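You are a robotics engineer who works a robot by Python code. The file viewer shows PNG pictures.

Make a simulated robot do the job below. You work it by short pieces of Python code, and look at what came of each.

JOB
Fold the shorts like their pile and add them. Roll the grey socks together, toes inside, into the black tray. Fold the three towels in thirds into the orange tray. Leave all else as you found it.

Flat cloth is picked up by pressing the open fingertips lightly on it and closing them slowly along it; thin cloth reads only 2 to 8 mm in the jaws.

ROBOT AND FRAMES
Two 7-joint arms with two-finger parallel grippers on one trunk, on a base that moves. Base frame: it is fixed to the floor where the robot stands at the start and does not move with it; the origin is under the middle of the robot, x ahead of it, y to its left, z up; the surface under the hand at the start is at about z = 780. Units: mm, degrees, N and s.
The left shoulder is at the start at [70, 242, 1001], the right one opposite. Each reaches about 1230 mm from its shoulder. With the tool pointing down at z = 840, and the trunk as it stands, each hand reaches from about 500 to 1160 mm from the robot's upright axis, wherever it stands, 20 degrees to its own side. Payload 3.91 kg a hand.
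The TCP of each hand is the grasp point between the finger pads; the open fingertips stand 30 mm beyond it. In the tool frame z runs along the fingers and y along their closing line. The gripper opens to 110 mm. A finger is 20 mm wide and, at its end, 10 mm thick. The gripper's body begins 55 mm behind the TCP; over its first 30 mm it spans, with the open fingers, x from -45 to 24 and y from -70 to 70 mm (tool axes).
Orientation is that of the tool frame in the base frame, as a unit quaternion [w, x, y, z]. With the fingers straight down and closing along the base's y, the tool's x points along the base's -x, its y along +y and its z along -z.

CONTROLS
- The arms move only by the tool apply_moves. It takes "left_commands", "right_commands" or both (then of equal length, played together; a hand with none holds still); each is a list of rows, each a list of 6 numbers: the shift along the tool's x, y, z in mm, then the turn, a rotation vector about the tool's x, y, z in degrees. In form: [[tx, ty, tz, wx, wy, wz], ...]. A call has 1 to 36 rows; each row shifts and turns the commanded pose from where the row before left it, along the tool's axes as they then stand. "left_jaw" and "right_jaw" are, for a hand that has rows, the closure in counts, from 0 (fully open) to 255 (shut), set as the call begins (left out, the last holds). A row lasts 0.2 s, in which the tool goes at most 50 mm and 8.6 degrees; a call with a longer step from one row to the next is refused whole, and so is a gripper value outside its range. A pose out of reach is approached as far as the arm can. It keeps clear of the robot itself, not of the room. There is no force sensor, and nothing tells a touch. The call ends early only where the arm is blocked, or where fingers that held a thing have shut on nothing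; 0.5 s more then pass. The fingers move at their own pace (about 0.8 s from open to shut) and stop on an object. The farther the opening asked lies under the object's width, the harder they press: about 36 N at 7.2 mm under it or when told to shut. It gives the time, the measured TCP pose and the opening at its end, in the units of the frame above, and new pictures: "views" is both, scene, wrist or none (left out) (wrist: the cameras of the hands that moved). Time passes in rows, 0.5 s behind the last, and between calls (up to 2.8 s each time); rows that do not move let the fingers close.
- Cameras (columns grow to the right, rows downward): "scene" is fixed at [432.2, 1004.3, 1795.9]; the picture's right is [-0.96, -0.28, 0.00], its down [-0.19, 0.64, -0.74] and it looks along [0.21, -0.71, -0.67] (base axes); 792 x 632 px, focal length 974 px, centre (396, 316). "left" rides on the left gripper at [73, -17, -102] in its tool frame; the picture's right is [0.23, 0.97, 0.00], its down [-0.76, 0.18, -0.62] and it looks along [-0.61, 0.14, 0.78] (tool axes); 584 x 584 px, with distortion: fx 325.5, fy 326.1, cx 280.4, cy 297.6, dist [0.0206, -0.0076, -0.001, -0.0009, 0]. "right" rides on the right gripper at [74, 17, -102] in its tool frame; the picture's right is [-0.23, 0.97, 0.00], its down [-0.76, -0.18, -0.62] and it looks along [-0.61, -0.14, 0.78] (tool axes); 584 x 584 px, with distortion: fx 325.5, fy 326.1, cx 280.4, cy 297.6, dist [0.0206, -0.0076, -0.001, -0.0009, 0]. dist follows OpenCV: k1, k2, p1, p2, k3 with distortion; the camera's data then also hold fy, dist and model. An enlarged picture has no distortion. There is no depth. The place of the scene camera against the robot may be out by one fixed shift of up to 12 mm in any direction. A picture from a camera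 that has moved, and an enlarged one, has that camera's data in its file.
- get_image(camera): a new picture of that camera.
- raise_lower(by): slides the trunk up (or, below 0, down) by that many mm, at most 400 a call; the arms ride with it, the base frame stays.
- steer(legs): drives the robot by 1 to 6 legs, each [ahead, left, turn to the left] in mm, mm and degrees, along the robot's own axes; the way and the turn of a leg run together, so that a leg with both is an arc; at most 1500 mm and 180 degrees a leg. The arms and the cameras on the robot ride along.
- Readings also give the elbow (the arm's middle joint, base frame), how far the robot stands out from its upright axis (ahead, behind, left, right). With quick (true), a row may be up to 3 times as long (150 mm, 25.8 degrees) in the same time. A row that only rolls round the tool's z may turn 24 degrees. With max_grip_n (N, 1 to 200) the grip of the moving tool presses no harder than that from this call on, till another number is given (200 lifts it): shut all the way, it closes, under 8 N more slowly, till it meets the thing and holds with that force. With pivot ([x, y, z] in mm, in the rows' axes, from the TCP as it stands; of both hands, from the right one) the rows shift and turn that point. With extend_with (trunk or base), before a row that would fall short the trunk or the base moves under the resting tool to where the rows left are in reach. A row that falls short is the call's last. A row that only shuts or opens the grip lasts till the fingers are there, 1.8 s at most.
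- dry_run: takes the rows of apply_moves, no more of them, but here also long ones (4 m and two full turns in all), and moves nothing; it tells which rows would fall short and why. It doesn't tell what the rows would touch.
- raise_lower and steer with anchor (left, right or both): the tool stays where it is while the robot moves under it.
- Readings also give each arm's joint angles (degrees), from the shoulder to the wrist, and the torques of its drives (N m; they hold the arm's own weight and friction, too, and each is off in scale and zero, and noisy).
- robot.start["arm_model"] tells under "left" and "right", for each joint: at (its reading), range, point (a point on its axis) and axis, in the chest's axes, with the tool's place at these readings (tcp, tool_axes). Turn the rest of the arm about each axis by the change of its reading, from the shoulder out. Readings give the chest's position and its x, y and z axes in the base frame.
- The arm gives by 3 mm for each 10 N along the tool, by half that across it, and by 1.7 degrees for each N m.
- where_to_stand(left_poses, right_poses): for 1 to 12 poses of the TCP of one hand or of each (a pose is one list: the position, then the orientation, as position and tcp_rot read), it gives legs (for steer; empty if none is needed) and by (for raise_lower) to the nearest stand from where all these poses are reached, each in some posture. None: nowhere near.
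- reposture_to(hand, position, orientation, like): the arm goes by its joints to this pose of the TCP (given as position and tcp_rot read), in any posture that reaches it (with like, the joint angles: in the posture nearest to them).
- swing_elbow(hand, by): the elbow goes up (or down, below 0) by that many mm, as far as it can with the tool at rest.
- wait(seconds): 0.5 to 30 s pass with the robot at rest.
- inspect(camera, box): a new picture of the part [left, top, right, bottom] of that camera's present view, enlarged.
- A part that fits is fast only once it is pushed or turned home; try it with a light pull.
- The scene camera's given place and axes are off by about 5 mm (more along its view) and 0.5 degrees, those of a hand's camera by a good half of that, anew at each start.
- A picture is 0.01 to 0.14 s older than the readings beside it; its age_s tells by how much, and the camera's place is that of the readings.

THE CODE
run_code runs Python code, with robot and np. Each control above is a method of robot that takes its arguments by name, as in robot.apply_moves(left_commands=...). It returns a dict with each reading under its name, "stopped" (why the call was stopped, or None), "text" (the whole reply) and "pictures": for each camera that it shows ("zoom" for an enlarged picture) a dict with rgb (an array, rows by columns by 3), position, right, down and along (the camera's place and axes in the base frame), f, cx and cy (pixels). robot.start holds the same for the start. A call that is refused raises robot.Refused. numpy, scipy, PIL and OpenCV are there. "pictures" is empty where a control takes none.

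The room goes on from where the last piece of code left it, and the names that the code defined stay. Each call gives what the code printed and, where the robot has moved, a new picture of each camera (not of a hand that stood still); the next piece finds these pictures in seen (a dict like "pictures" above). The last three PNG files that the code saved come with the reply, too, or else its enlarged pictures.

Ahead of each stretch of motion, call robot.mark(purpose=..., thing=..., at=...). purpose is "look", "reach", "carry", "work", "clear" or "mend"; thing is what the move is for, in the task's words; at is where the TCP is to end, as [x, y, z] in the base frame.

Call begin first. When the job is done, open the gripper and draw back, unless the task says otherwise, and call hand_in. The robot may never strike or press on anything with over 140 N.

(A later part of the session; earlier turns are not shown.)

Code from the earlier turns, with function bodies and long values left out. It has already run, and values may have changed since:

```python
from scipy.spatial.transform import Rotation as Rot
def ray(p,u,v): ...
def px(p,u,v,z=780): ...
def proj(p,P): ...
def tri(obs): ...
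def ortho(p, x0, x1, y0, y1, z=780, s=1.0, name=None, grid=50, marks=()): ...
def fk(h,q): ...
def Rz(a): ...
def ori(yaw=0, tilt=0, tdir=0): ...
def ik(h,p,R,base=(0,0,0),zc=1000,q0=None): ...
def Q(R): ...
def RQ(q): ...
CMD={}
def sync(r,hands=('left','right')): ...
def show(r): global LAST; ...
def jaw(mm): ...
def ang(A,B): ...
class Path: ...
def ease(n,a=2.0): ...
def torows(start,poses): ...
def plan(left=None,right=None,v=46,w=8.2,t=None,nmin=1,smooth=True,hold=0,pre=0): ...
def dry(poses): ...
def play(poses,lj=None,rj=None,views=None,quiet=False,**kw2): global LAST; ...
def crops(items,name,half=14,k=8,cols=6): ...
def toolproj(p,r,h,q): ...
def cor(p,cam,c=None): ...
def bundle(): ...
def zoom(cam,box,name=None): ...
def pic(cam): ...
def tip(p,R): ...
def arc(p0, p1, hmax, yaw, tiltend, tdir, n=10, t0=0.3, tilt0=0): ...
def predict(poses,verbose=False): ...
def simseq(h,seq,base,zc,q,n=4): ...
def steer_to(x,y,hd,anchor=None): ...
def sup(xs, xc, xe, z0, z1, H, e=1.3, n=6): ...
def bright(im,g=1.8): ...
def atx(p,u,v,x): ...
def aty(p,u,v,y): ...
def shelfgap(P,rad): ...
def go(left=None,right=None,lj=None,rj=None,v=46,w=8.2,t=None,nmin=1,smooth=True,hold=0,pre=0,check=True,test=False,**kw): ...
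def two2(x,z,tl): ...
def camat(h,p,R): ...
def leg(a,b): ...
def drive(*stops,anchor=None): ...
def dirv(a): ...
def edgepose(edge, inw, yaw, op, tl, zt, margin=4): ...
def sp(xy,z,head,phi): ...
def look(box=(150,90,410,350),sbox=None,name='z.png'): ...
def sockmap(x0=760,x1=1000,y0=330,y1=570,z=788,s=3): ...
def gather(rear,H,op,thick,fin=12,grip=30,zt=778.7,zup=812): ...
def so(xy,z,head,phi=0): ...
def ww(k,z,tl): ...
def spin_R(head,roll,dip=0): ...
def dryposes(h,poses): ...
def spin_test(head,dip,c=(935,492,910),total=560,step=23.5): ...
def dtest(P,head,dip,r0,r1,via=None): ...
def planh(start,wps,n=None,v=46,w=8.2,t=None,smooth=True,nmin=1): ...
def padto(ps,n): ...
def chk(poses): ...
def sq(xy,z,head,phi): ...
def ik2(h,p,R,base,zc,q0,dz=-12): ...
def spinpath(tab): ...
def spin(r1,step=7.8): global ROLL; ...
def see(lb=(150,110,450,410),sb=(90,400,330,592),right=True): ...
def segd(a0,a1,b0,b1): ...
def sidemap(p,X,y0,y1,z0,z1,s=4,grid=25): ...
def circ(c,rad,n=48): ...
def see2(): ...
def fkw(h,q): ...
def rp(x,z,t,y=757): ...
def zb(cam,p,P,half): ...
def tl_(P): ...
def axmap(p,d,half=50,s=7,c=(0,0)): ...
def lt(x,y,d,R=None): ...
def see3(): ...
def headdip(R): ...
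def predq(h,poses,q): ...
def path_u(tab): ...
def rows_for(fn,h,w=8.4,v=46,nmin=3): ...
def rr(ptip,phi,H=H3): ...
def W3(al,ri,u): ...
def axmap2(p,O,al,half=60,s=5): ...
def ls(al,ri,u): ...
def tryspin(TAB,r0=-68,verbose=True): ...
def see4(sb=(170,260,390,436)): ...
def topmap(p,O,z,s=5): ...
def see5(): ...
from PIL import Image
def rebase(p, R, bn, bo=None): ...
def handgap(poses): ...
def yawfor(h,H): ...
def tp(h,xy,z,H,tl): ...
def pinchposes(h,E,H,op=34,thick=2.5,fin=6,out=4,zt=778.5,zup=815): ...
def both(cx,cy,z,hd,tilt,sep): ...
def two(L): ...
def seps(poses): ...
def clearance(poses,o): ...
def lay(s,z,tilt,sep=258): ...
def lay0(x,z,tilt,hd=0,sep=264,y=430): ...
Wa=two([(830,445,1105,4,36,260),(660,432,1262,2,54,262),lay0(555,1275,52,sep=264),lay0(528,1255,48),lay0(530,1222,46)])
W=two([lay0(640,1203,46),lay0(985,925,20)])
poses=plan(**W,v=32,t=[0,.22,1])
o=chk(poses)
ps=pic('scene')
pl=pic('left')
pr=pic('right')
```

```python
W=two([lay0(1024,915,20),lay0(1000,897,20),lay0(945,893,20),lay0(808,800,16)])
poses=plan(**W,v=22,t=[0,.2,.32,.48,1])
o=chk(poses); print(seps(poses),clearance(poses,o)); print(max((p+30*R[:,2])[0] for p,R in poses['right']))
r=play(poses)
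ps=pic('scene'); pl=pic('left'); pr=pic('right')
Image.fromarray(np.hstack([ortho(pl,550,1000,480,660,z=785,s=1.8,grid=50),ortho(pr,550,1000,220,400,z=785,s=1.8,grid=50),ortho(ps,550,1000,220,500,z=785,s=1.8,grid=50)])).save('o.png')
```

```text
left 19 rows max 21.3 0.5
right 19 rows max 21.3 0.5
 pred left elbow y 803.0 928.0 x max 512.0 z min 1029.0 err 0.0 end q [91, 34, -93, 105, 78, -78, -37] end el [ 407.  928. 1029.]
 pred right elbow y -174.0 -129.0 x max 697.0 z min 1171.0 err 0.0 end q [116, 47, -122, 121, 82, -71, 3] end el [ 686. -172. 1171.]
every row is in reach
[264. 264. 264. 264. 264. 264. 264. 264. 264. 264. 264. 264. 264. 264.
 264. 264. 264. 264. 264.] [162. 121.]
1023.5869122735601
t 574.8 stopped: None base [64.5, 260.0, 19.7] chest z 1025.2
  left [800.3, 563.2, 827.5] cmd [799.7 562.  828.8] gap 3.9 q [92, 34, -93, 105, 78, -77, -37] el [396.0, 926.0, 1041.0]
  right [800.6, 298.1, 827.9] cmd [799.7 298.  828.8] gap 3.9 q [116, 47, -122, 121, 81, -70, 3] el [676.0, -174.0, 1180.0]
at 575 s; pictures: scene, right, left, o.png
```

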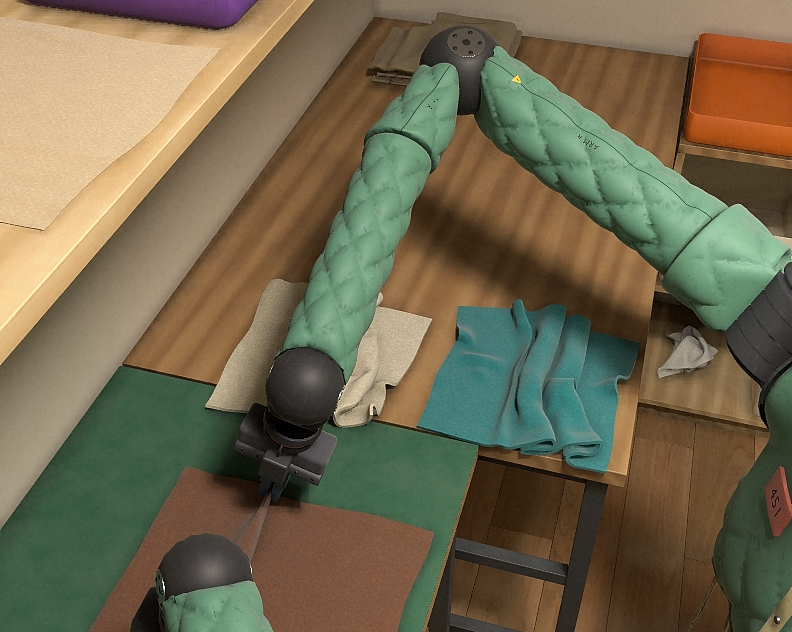

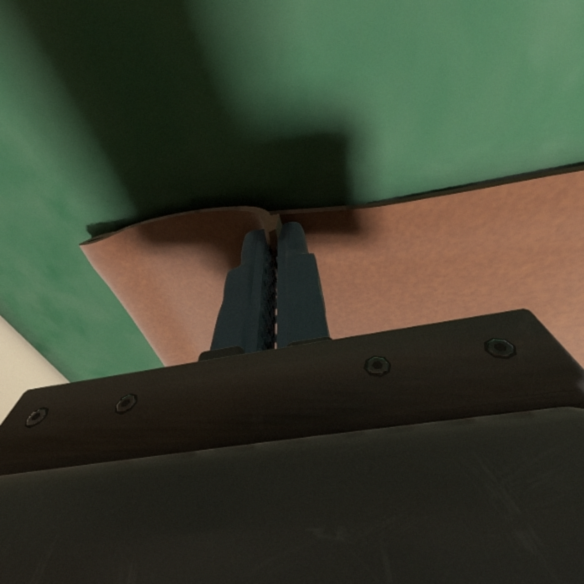

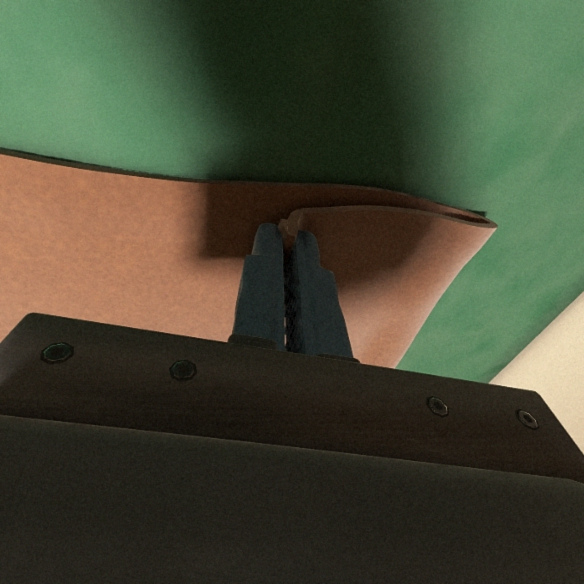

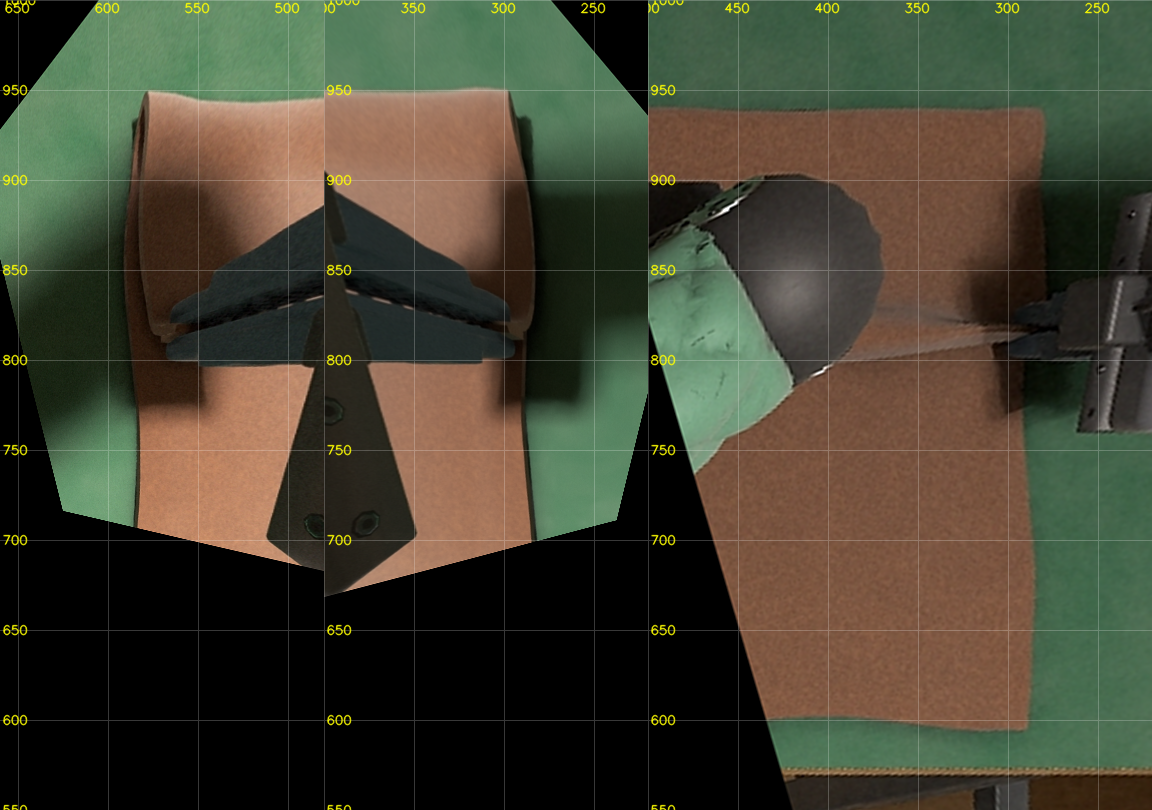

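```python
r=go(**two([lay0(799,799,18,sep=268)]),v=10,check=False,quiet=True)
robot.mark(purpose='clear',thing='terracotta towel',at=[760,430,880])
r=go(**two([lay0(785,803,18,sep=268),lay0(770,845,10,sep=268)]),lj=34,rj=34,v=12,t=[0,.5,1],pre=1,check=False)
ps=pic('scene'); pl=pic('left'); pr=pic('right')
z=zb('left',pl,(790,575,788),70); z2=zb('right',pr,(790,290,788),70)
Image.fromarray(np.hstack([z['rgb'],z2['rgb']])).save('z.png')
Image.fromarray(np.hstack([ortho(pl,550,1000,480,660,z=785,s=1.8,grid=50),ortho(pr,550,1000,220,400,z=785,s=1.8,grid=50),ortho(ps,550,1000,220,500,z=785,s=1.8,grid=50)])).save('o.png')
```

```text
t 579.1 stopped: None base [64.5, 260.0, 19.7] chest z 1026.7
  left [764.6, 565.3, 873.7] cmd [764.8 564.  874.5] gap 33.8 q [94, 35, -91, 107, 85, -84, -38] el [385.0, 934.0, 1063.0]
  right [765.5, 295.9, 873.8] cmd [764.8 296.  874.5] gap 33.8 q [119, 48, -120, 123, 91, -74, 1] el [663.0, -187.0, 1198.0]
at 579 s; pictures: scene, right, left, z.png, o.png
```

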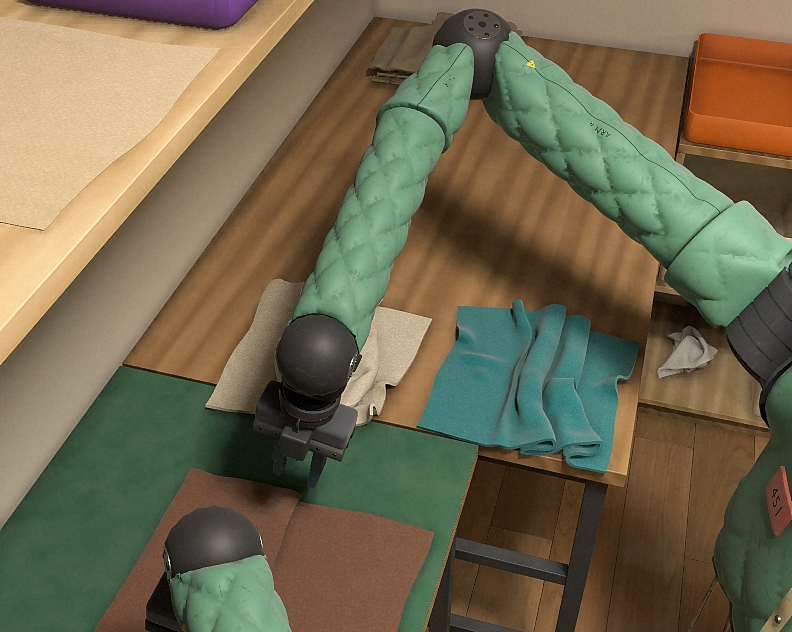

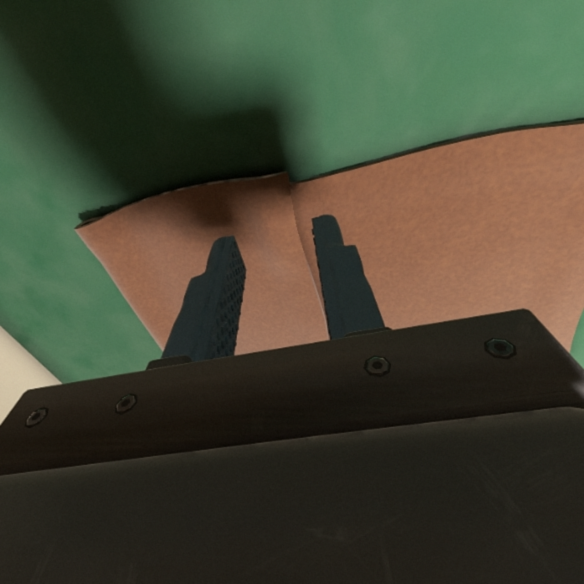

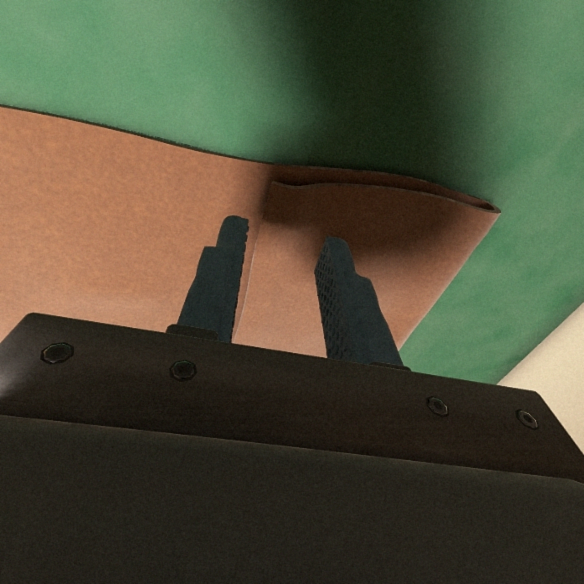

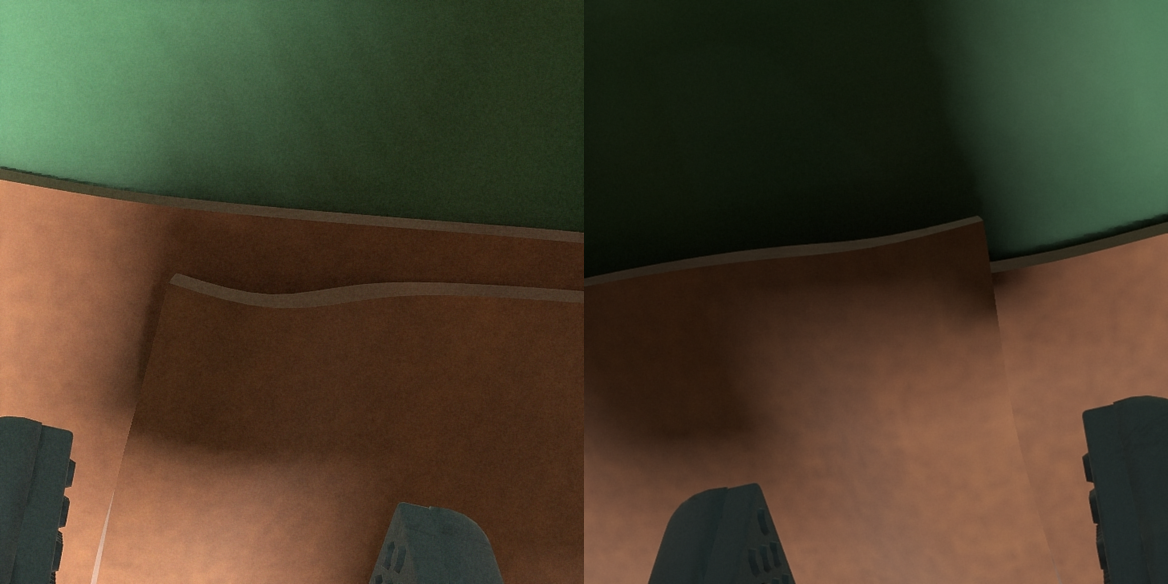

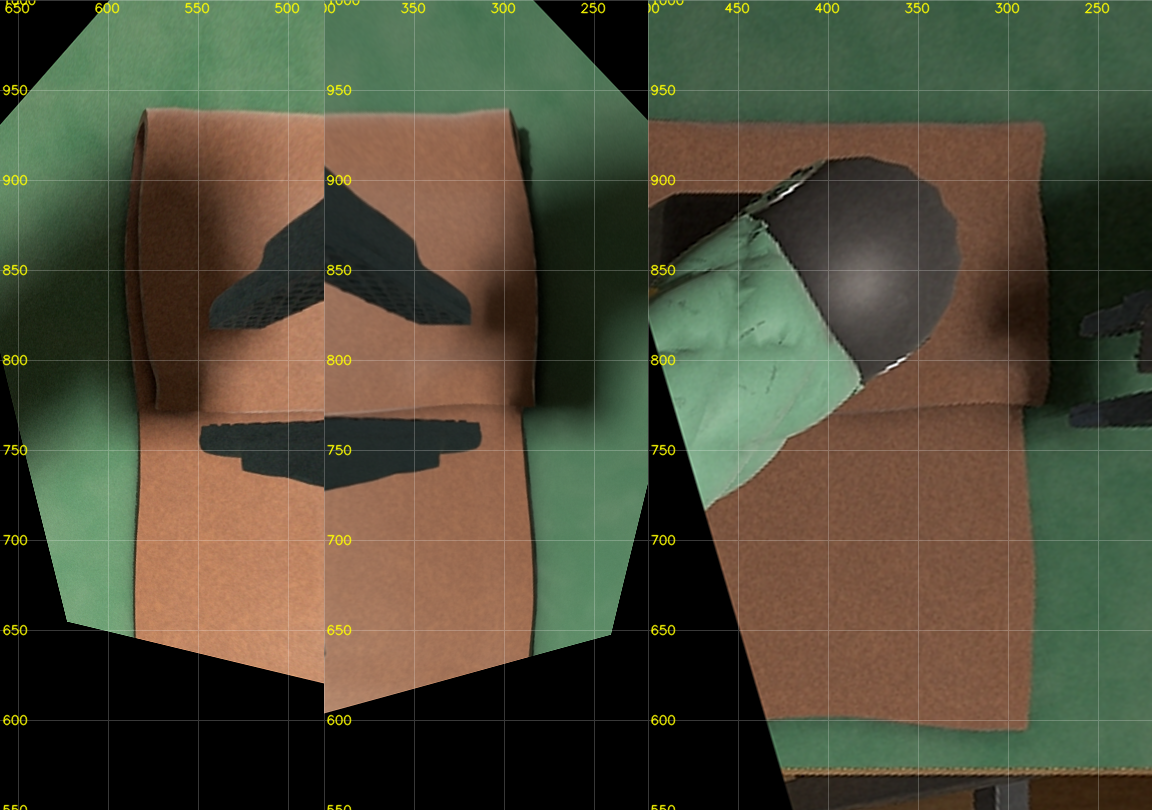

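```python
robot.mark(purpose='reach',thing='terracotta towel',at=[610,435,810])
r=go(left=[tp('left',(612,570),828,0,3)],right=[tp('right',(610,301),828,0,3)],v=34)
pl=pic('left'); pr=pic('right')
Image.fromarray(np.hstack([ortho(pl,560,700,510,630,z=783,s=4,grid=20),ortho(pr,560,700,240,360,z=783,s=4,grid=20)])).save('o.png')
```

```text
pred left elbow y 938.0 986.0 x max 393.0 z min 1051.0 err 0.0 end q [94, 45, -92, 125, 91, -88, -29] end el [ 322.  986. 1051.]
 pred right elbow y -185.0 -170.0 x max 677.0 z min 1190.0 err 0.0 end q [119, 46, -118, 137, 97, -73, 15] end el [ 677. -170. 1197.]
t 581.6 stopped: None base [64.5, 260.0, 19.7] chest z 1027.1
  left [610.6, 570.6, 856.8] cmd [610.4 570.  858. ] gap 33.8 q [95, 44, -92, 125, 90, -87, -30] el [313.0, 983.0, 1060.0]
  right [609.1, 300.9, 857.5] cmd [608.4 301.  858. ] gap 33.8 q [119, 47, -118, 137, 95, -72, 15] el [669.0, -174.0, 1202.0]
at 582 s; pictures: scene, right, left, o.png
```

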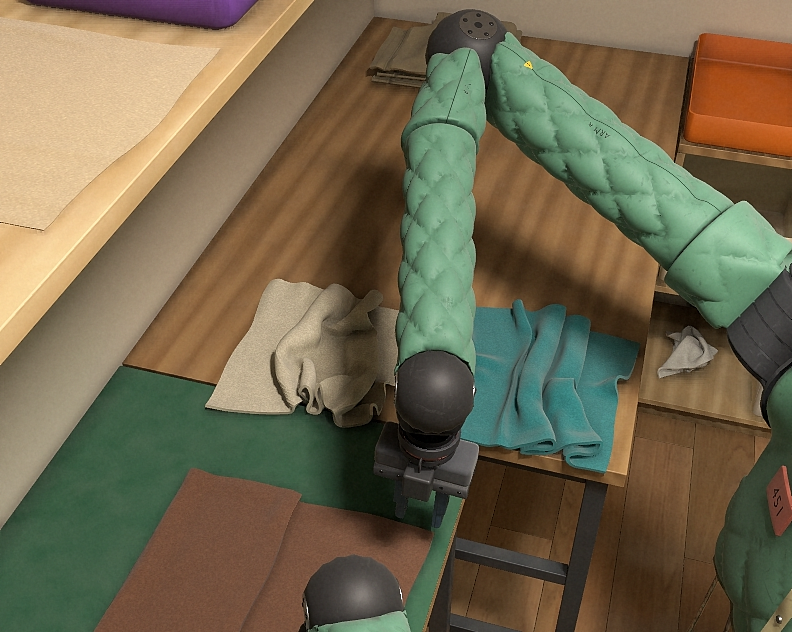

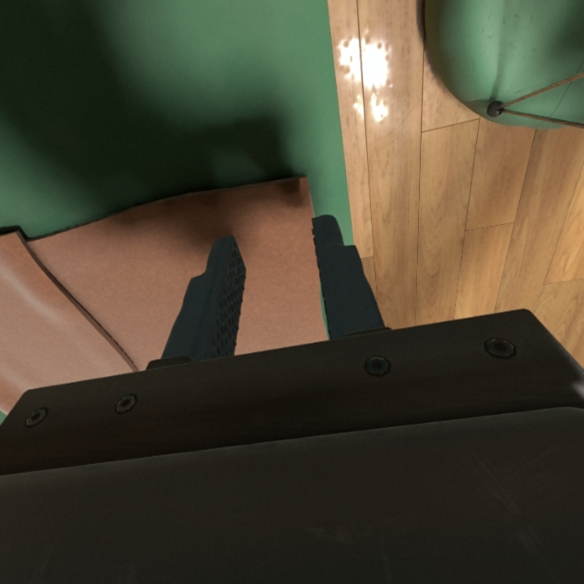

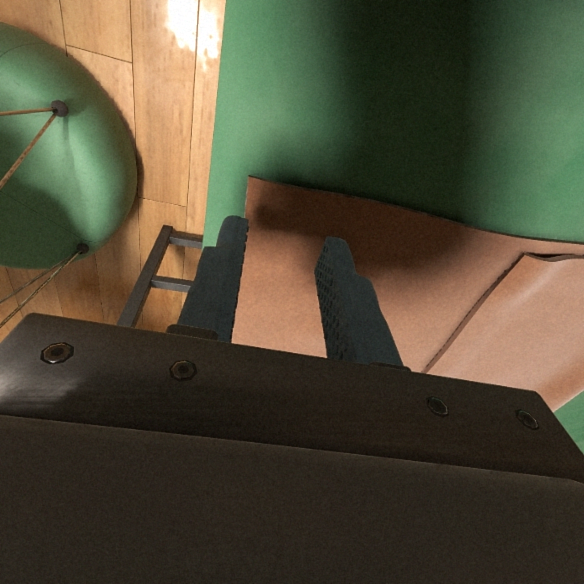

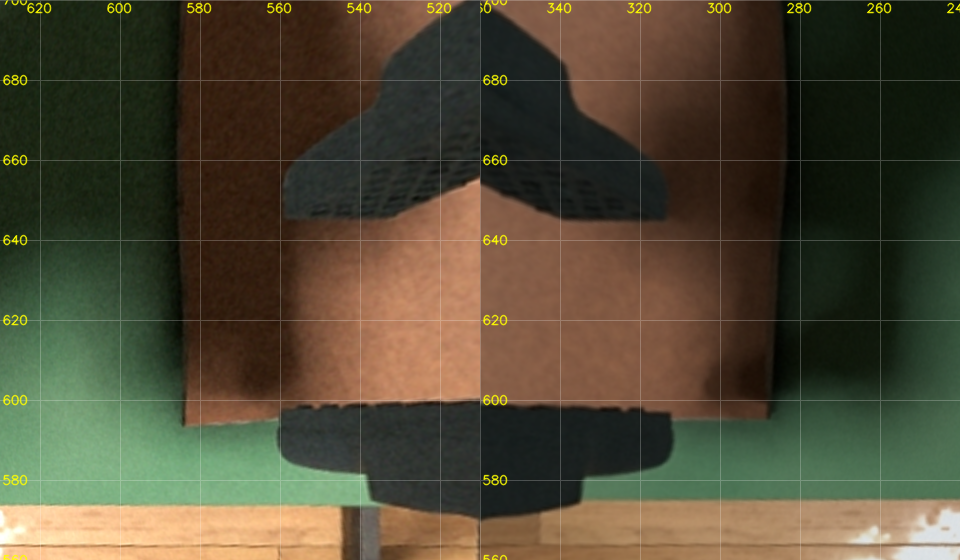

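```python
PL=pinchposes('left',(594,569.5),0); PR=pinchposes('right',(595,302),0)
r=go(left=[PL[0],PL[1]],right=[PR[0],PR[1]],v=20,t=[0,.35,1],quiet=True)
print('press',[round(r[h+'_position'][2]-CMD[h][0][2],1) for h in('left','right')])
r=go(left=[PL[2]],right=[PR[2]],lj=0,rj=0,nmin=2,hold=3,check=False,max_grip_n=30)
z=zoom('left',[190,150,350,310]); z2=zoom('right',[200,150,360,310])
Image.fromarray(np.hstack([z['rgb'],z2['rgb']])).save('z.png')
```

```text
pred left elbow y 986.0 988.0 x max 321.0 z min 1030.0 err 0.0 end q [92, 45, -95, 126, 87, -85, -29] end el [ 321.  988. 1030.]
 pred right elbow y -170.0 -158.0 x max 692.0 z min 1173.0 err 0.0 end q [115, 45, -120, 137, 91, -70, 18] end el [ 692. -158. 1173.]
press [np.float64(1.7), np.float64(2.1)]
t 584.3 stopped: None base [64.6, 260.0, 19.7] chest z 1028.3
  left [615.0, 571.0, 811.6] cmd [614.2 569.5 809.7] gap 4.4 q [91, 45, -94, 126, 80, -83, -28] el [307.0, 988.0, 1032.0]
  right [615.6, 303.0, 811.9] cmd [615.2 302.  809.7] gap 4.4 q [115, 45, -121, 138, 83, -71, 21] el [684.0, -156.0, 1185.0]
at 584 s; pictures: scene, right, left, z.png
```

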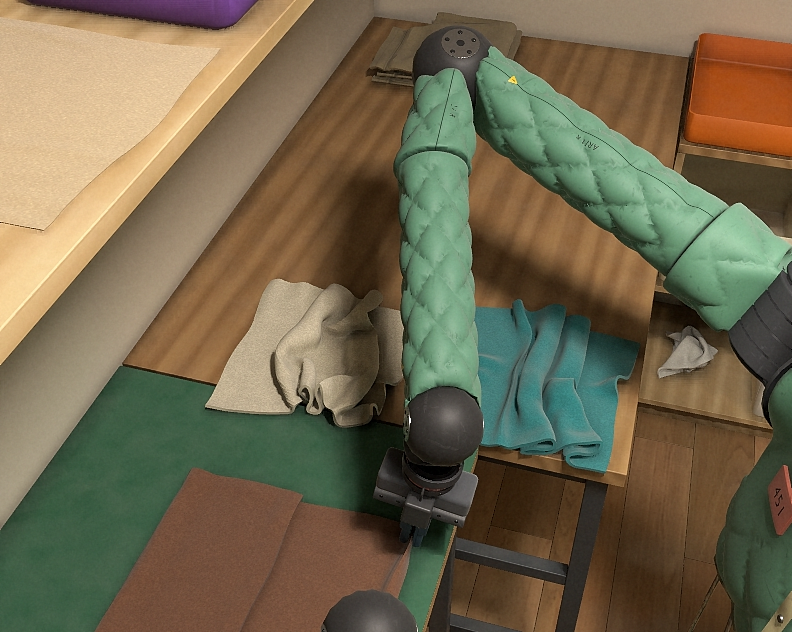

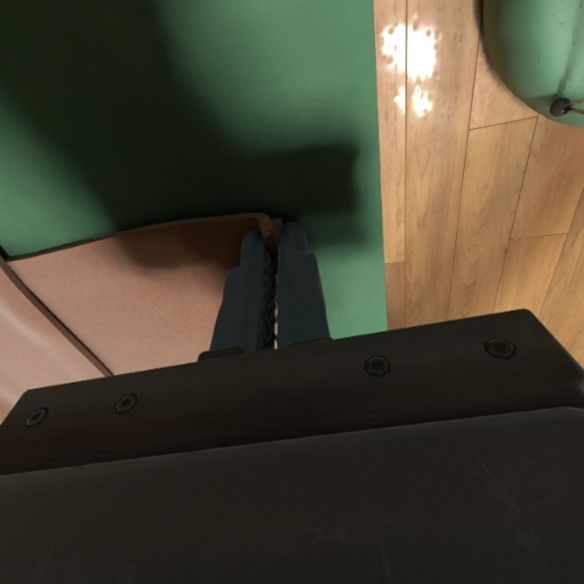

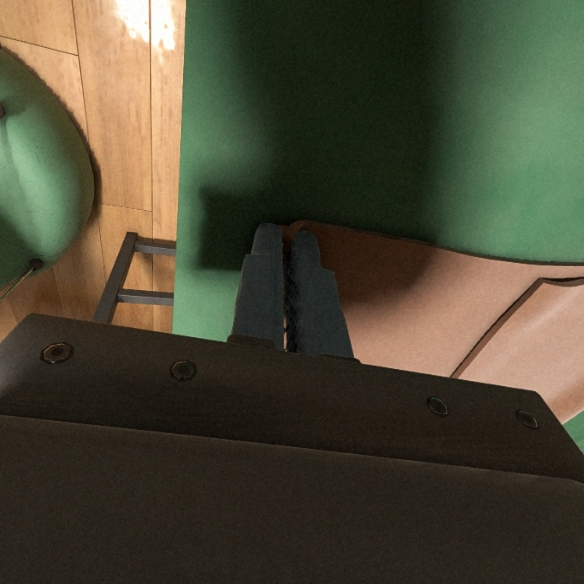

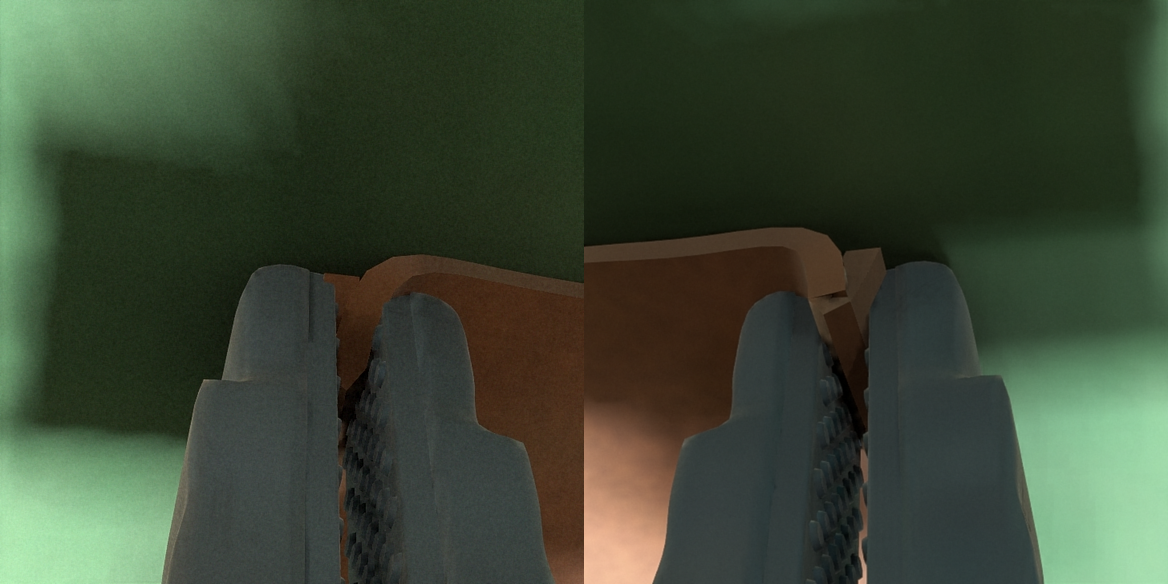

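```python
robot.mark(purpose='work',thing='terracotta towel',at=[915,436,835])
f=lambda x,z,t:(x,436,z,0,t,267)
W=two([f(655,820,6),f(735,890,-2),f(790,895,-10),f(900,806,-25)])
poses=plan(**W,v=26,t=[0,.14,.45,.6,1])
o=chk(poses); print(seps(poses),clearance(poses,o))
r=play(poses)
ps=pic('scene'); pl=pic('left'); pr=pic('right')
Image.fromarray(np.hstack([ortho(pl,700,1000,480,660,z=787,s=2.2,grid=50),ortho(pr,700,1000,220,400,z=787,s=2.2,grid=50),ortho(ps,700,1000,220,450,z=787,s=2.2,grid=50)])).save('o.png')
```

```text
left 19 rows max 25.4 3.1
right 19 rows max 25.4 3.1
 pred left elbow y 770.0 989.0 x max 535.0 z min 1027.0 err 0.0 end q [91, 12, -95, 60, 106, -109, -60] end el [ 535.  770. 1029.]
 pred right elbow y -187.0 -108.0 x max 727.0 z min 1113.0 err 0.0 end q [104, 41, -114, 86, 124, -89, -31] end el [ 727. -108. 1113.]
every row is in reach
[267. 267. 267. 267. 267. 267. 267. 267. 267. 267. 267. 267. 267. 267.
 267. 267. 267. 267. 267.] [182. 135.]
t 588.6 stopped: None base [64.5, 260.0, 19.7] chest z 1026.8
  left [913.4, 570.0, 831.6] cmd [912.7 569.5 833.2] gap 3.9 q [94, 12, -99, 60, 109, -106, -61] el [524.0, 765.0, 1057.0]
  right [913.3, 302.4, 832.4] cmd [912.7 302.5 833.2] gap 4.1 q [106, 41, -115, 86, 124, -88, -32] el [716.0, -108.0, 1128.0]
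at 589 s; pictures: scene, right, left, o.png
```

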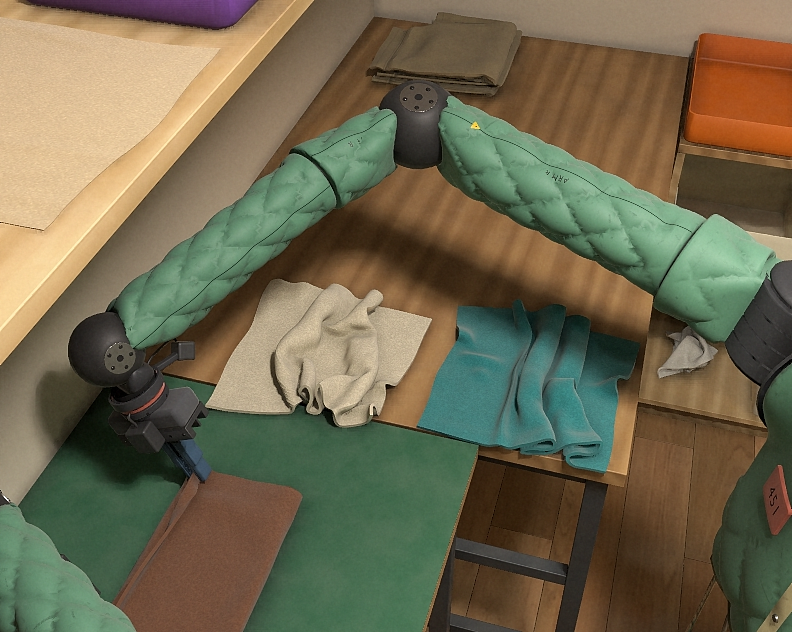

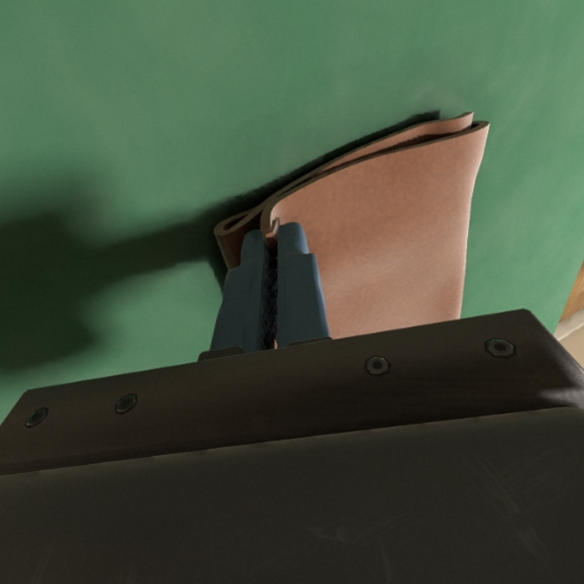

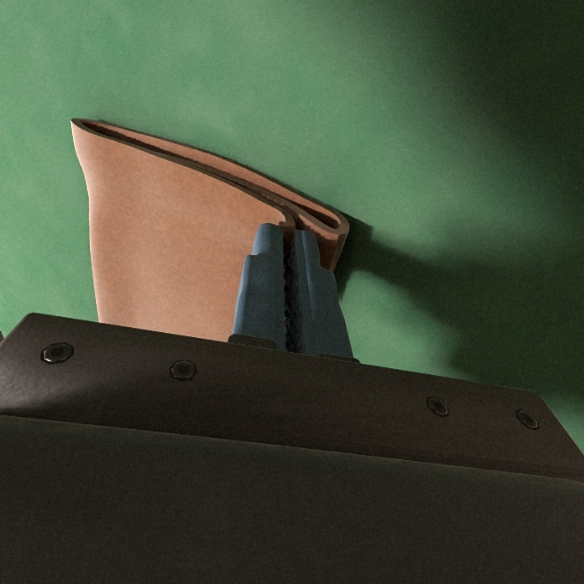

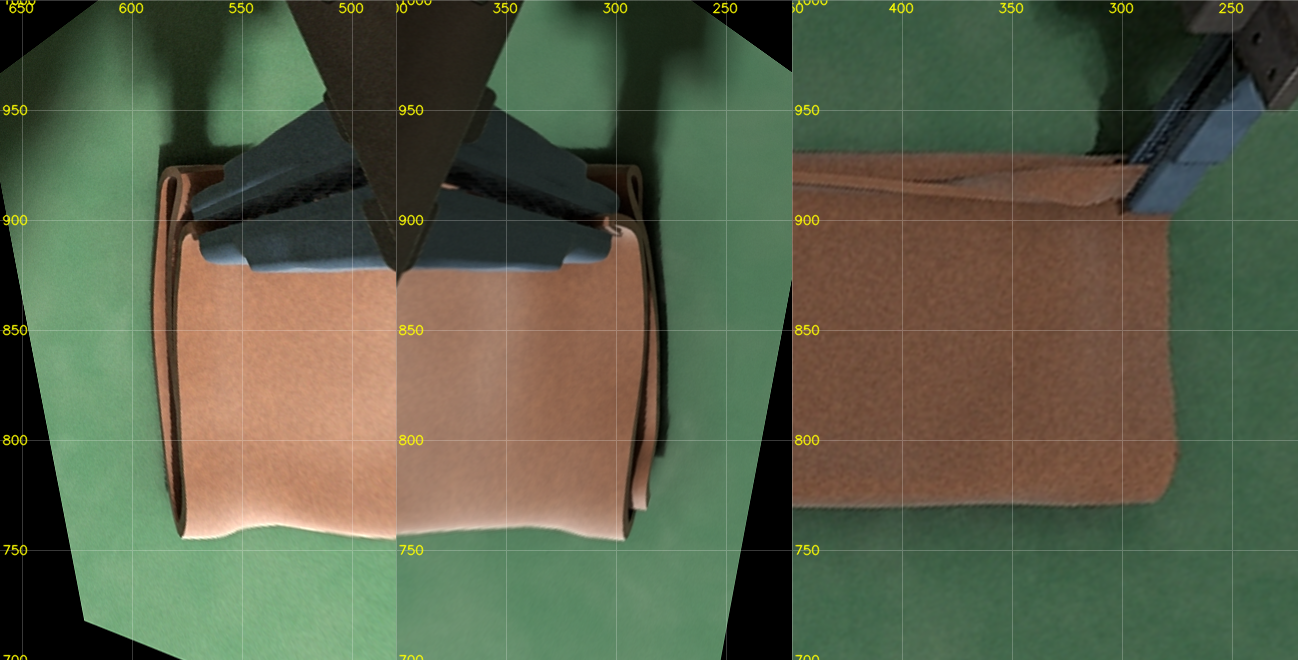

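```python
robot.mark(purpose='clear',thing='terracotta towel',at=[925,436,870])
W=two([f(906,817,-25),f(922,848,-12)])
r=go(**W,lj=48,rj=48,v=12,t=[0,.45,1],pre=1,check=False)
ps=pic('scene'); pl=pic('left'); pr=pic('right')
z=zb('left',pl,(905,580,788),70); z2=zb('right',pr,(905,290,788),70)
Image.fromarray(np.hstack([z['rgb'],z2['rgb']])).save('z.png')
Image.fromarray(np.hstack([ortho(pl,700,1000,480,660,z=787,s=2.2,grid=50),ortho(pr,700,1000,220,400,z=787,s=2.2,grid=50),ortho(ps,700,1000,220,450,z=787,s=2.2,grid=50)])).save('o.png')
```

```text
t 592.1 stopped: None base [64.5, 260.0, 19.7] chest z 1026.3
  left [928.3, 570.6, 876.0] cmd [928.2 569.5 877.3] gap 47.6 q [97, 15, -97, 66, 104, -98, -59] el [508.0, 790.0, 1085.0]
  right [929.2, 302.6, 876.1] cmd [928.2 302.5 877.3] gap 47.6 q [111, 42, -116, 90, 116, -84, -29] el [703.0, -122.0, 1163.0]
at 592 s; pictures: scene, right, left, z.png, o.png
```

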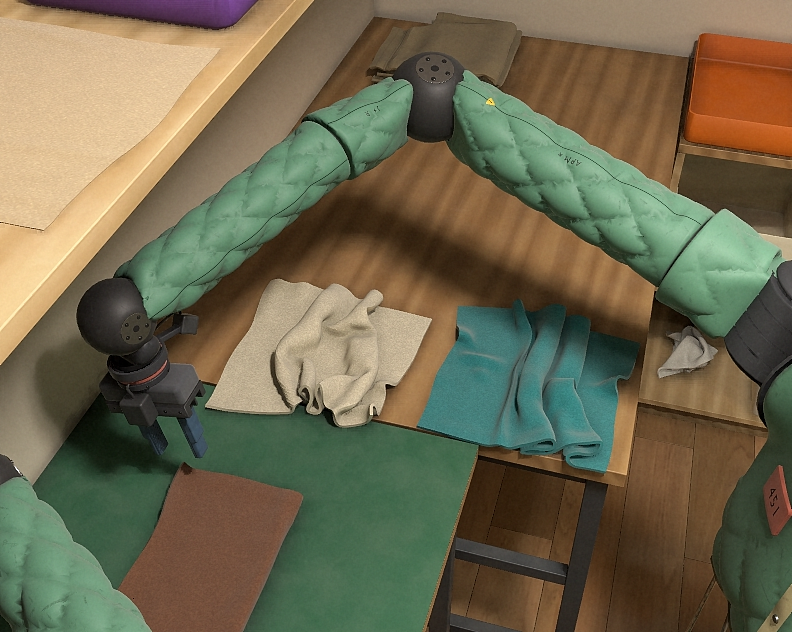

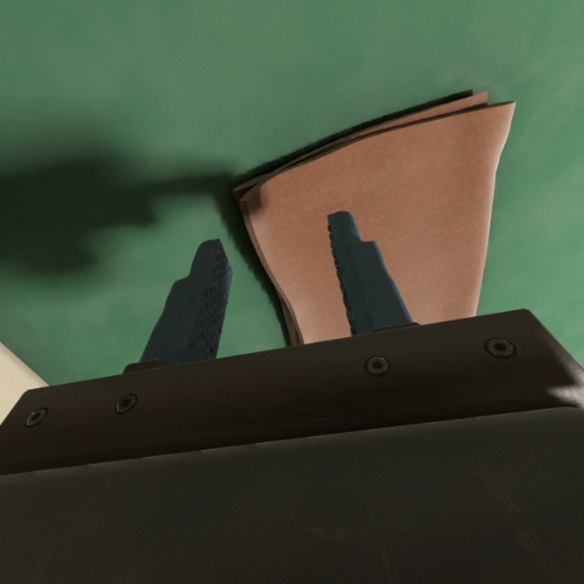

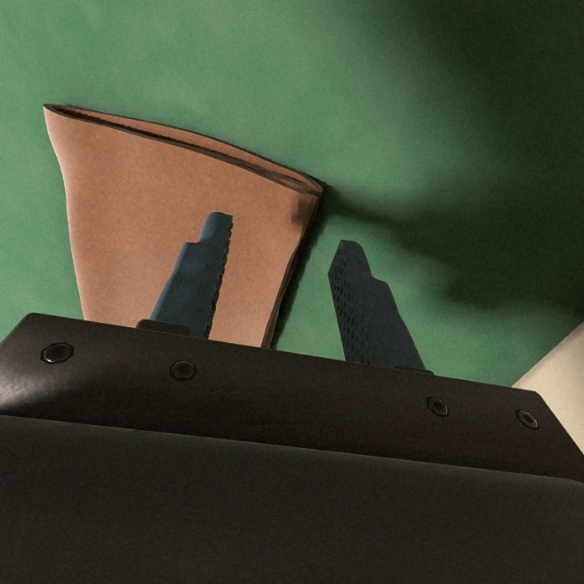

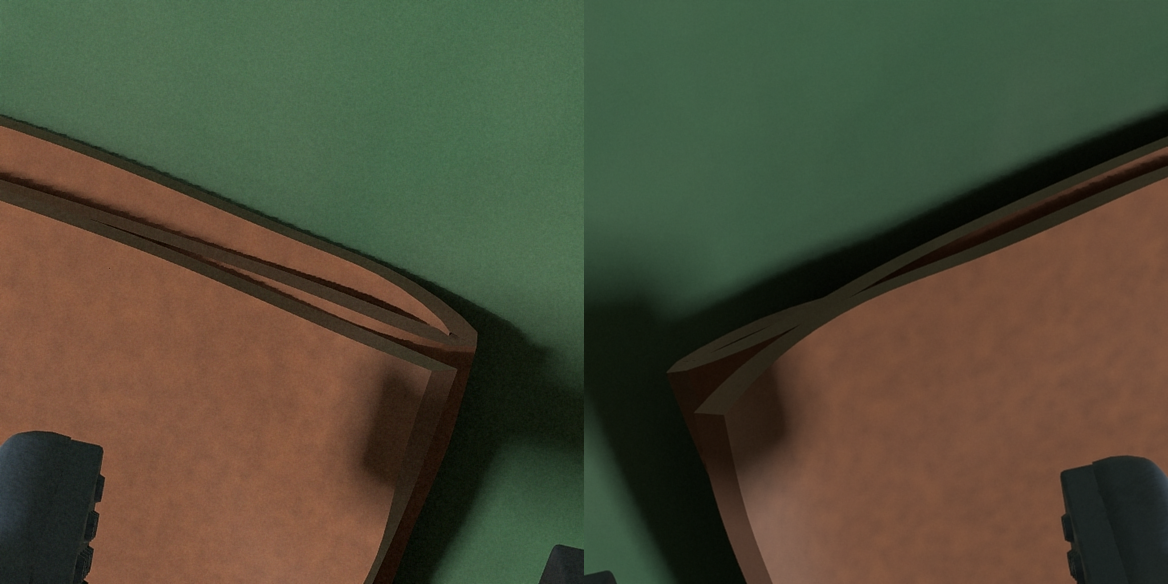

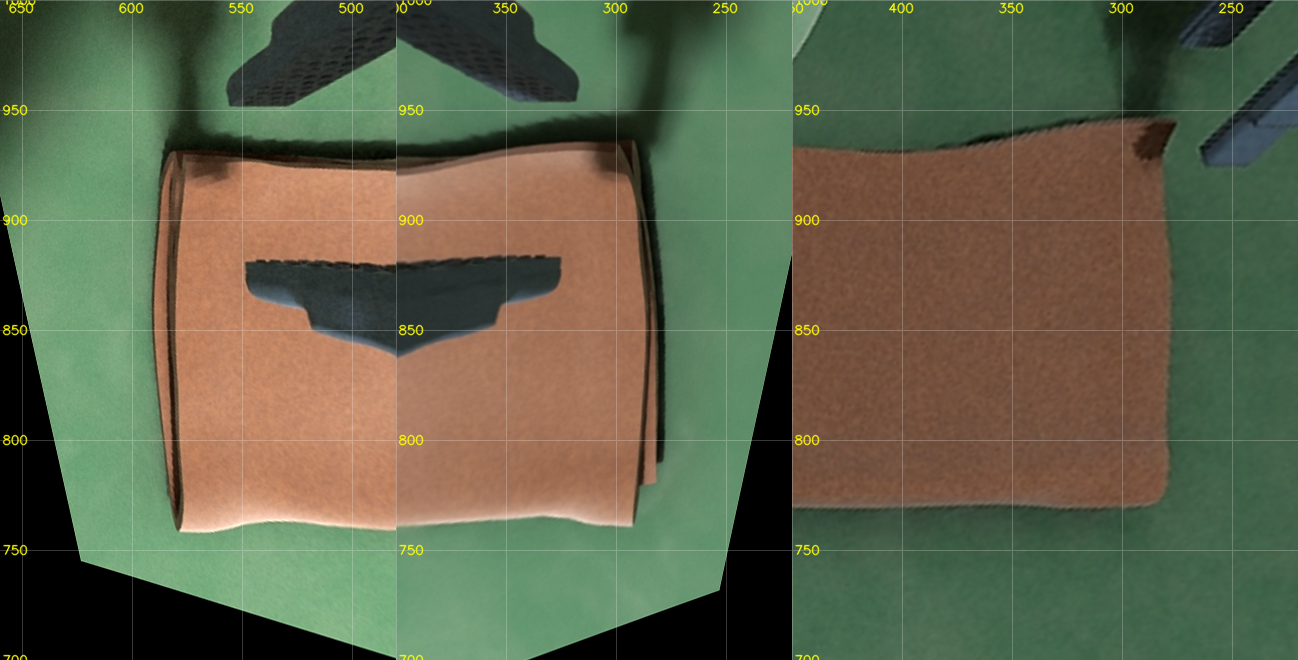

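```python
zt=zoom('scene',[652,10,792,170],'z.png')
for zz in (740,750,760,780):
    print(zz,'shelf front-left',px(zt,347,530,zz).round(),'shelf back-left',px(zt,394,190,zz).round(),'tray foot FL',px(zt,365,508,zz).round(),'foot front',px(zt,600,553,zz).round(),'floor back',px(zt,600,218,zz).round())
for zz in (820,835,850,865):
    print(zz,'rim left front',px(zt,388,385,zz).round(),'rim left back',px(zt,424,110,zz).round(),'rim front',px(zt,600,438,zz).round(),'rim back',px(zt,600,110,zz).round(),'rim front far',px(zt,791,462,zz).round())
print('table corner',px(zt,384,187,780).round(),px(zt,323,630,780).round())
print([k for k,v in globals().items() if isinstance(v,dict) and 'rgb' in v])
```

```text
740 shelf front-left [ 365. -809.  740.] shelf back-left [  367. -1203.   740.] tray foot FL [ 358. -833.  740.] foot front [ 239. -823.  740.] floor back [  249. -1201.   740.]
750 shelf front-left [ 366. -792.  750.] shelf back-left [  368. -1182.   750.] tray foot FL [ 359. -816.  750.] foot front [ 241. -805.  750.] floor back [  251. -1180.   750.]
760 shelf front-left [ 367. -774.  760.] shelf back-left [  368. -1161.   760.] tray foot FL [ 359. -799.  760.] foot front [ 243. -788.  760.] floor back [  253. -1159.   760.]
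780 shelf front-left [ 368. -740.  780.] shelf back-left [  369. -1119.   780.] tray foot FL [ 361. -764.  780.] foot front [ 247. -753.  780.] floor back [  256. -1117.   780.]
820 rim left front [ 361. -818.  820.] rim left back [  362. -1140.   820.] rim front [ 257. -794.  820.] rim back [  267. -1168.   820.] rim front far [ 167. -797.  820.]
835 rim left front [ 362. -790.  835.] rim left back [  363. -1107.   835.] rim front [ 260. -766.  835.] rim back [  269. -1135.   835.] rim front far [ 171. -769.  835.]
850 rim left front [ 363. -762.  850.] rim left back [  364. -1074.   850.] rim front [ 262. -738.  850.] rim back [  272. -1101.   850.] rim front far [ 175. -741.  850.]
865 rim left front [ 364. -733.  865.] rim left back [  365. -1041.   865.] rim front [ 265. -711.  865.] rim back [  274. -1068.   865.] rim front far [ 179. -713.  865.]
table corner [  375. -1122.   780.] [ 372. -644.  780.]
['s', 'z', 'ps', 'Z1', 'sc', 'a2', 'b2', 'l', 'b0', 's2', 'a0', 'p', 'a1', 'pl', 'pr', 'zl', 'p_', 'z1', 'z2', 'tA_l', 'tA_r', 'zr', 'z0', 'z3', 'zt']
at 592 s; pictures: z.png
```

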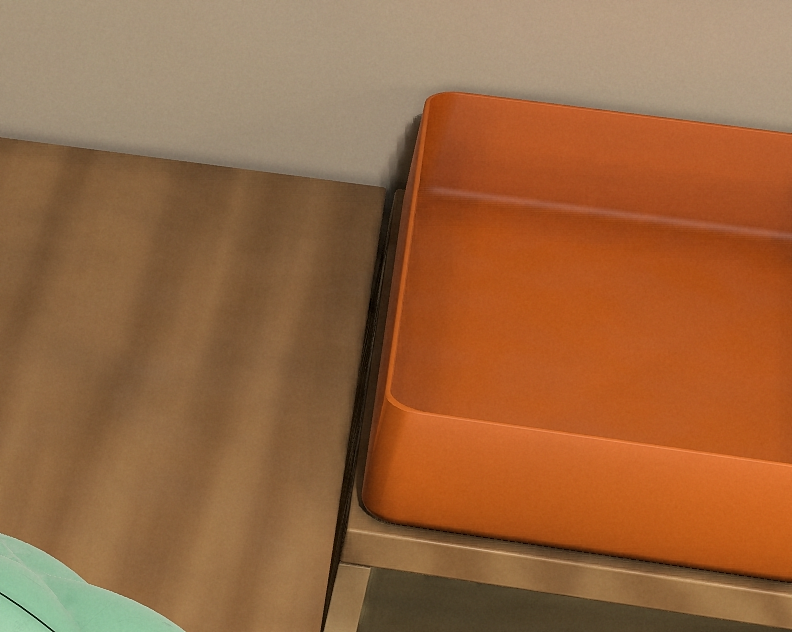

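```python
def Rlean(R,lean): return Rot.from_rotvec(np.radians(lean)*np.array([-1.,0,0])).as_matrix()@R   # wrist toward +y, tips toward -y
def tray2(x,z,tilt,lean=15,yc=-922,sep=200,leanl=None):
    ll=lean if leanl is None else leanl
    return tip((x,yc+sep/2,z),Rlean(ori(-90,tilt,0),ll)),tip((x,yc-sep/2,z),Rlean(ori(90,tilt,0),lean))
print(Rlean(ori(90),15)[:,2])
for B in [(-200,-250,-50),(-100,-200,-55),(0,-150,-60),(-100,-250,-45),(-150,-200,-40),(-50,-250,-60),(-250,-300,-35)]:
    out=[]
    for (x,z,t) in [(170,960,0),(300,800,-8)]:
        L,R_=tray2(x,z,t)
        ql,el,El=ik2('left',*L,B,1027,[95,35,-95,90,90,-90,-130],dz=30); qr,er,Er=ik2('right',*R_,B,1027,[95,25,-95,70,90,-80,-100],dz=30)
        out.append(f"  L q{ql.round().astype(int).tolist()} e{el:.0f} el{El.round()} | R q{qr.round().astype(int).tolist()} e{er:.0f} el{Er.round()}")
    print(B); print('\n'.join(out))
```

```text
[ 0.         -0.25881905 -0.96592583]
(-200, -250, -50)
  L q[93, 25, -76, 112, 88, -93, 47] e0 el[ 509. -416. 1057.] | R q[94, 42, -79, 100, 81, -105, -85] e0 el[ -315. -1006.  1057.]
  L q[95, 36, -98, 107, 92, -67, 30] e0 el[ 551. -319. 1057.] | R q[95, 26, -99, 82, 82, -94, -83] e0 el[-168. -980. 1057.]
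(-100, -200, -55)
  L q[93, 19, -76, 110, 86, -94, 55] e0 el[ 559. -471. 1057.] | R q[94, 45, -80, 101, 81, -103, -92] e0 el[-316. -940. 1057.]
  L q[95, 32, -97, 109, 89, -68, 41] e0 el[ 628. -365. 1057.] | R q[95, 30, -99, 86, 80, -93, -88] e0 el[-167. -937. 1057.]
(0, -150, -60)
  L q[93, 13, -76, 105, 84, -96, 61] e0 el[ 589. -517. 1057.] | R q[95, 48, -80, 99, 81, -100, -101] e0 el[-306. -862. 1057.]
  L q[95, 28, -97, 108, 87, -69, 50] e0 el[ 685. -416. 1057.] | R q[95, 33, -99, 88, 79, -91, -94] e0 el[-160. -879. 1057.]
(-100, -250, -45)
  L q[93, 11, -76, 111, 86, -94, 54] e0 el[ 554. -465. 1057.] | R q[96, 59, -81, 112, 84, -105, -84] e0 el[ -315. -1008.  1057.]
  L q[94, 24, -96, 109, 89, -68, 39] e0 el[ 618. -359. 1057.] | R q[96, 43, -100, 99, 81, -95, -79] e0 el[ -165. -1015.  1057.]
(-150, -200, -40)
  L q[93, 6, -76, 100, 85, -92, 44] e0 el[ 491. -399. 1057.] | R q[97, 61, -82, 105, 82, -104, -88] e0 el[-317. -972. 1057.]
  L q[94, 16, -96, 96, 94, -67, 29] e0 el[ 545. -316. 1057.] | R q[96, 45, -101, 91, 81, -94, -84] e0 el[-168. -971. 1057.]
(-50, -250, -60)
  L q[93, 23, -75, 119, 87, -97, 66] e0 el[ 607. -551. 1057.] | R q[94, 44, -79, 108, 82, -104, -89] e0 el[-317. -971. 1057.]
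  L q[95, 39, -97, 120, 85, -69, 51] e0 el[ 691. -421. 1057.] | R q[95, 28, -98, 94, 80, -94, -83] e0 el[-168. -977. 1057.]
(-250, -300, -35)
  L q[93, 15, -76, 108, 88, -91, 38] e0 el[ 448. -365. 1057.] | R q[96, 56, -80, 109, 83, -107, -75] e0 el[ -302. -1084.  1057.]
  L q[94, 24, -97, 100, 96, -68, 19] e0 el[ 475. -289. 1057.] | R q[96, 41, -100, 91, 82, -96, -74] e0 el[ -159. -1058.  1057.]
at 592 s; pictures: none, as the robot has not moved
```

```python
PL=pinchposes('left',(930,536),180,op=46,thick=7,fin=14,out=5,zup=818); PR=pinchposes('right',(936.5,336),180,op=46,thick=7,fin=14,out=5,zup=818)
robot.mark(purpose='reach',thing='terracotta towel',at=[915,436,812])
r=go(left=[PL[0],PL[1]],right=[PR[0],PR[1]],v=18,t=[0,.55,1],quiet=True)
print('press',[round(r[h+'_position'][2]-CMD[h][0][2],1) for h in('left','right')])
z=zoom('left',[170,130,370,330]); z2=zoom('right',[180,130,380,330])
Image.fromarray(np.hstack([z['rgb'],z2['rgb']])).save('z.png')
```

```text
pred left elbow y 792.0 800.0 x max 519.0 z min 1046.0 err 0.0 end q [93, 16, -98, 72, 100, -90, -54] end el [ 517.  800. 1046.]
 pred right elbow y -116.0 -94.0 x max 727.0 z min 1134.0 err 0.0 end q [107, 39, -118, 92, 111, -76, -25] end el [ 727.  -94. 1134.]
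press [np.float64(2.5), np.float64(2.8)]
at 594 s; pictures: scene, right, left, z.png
```

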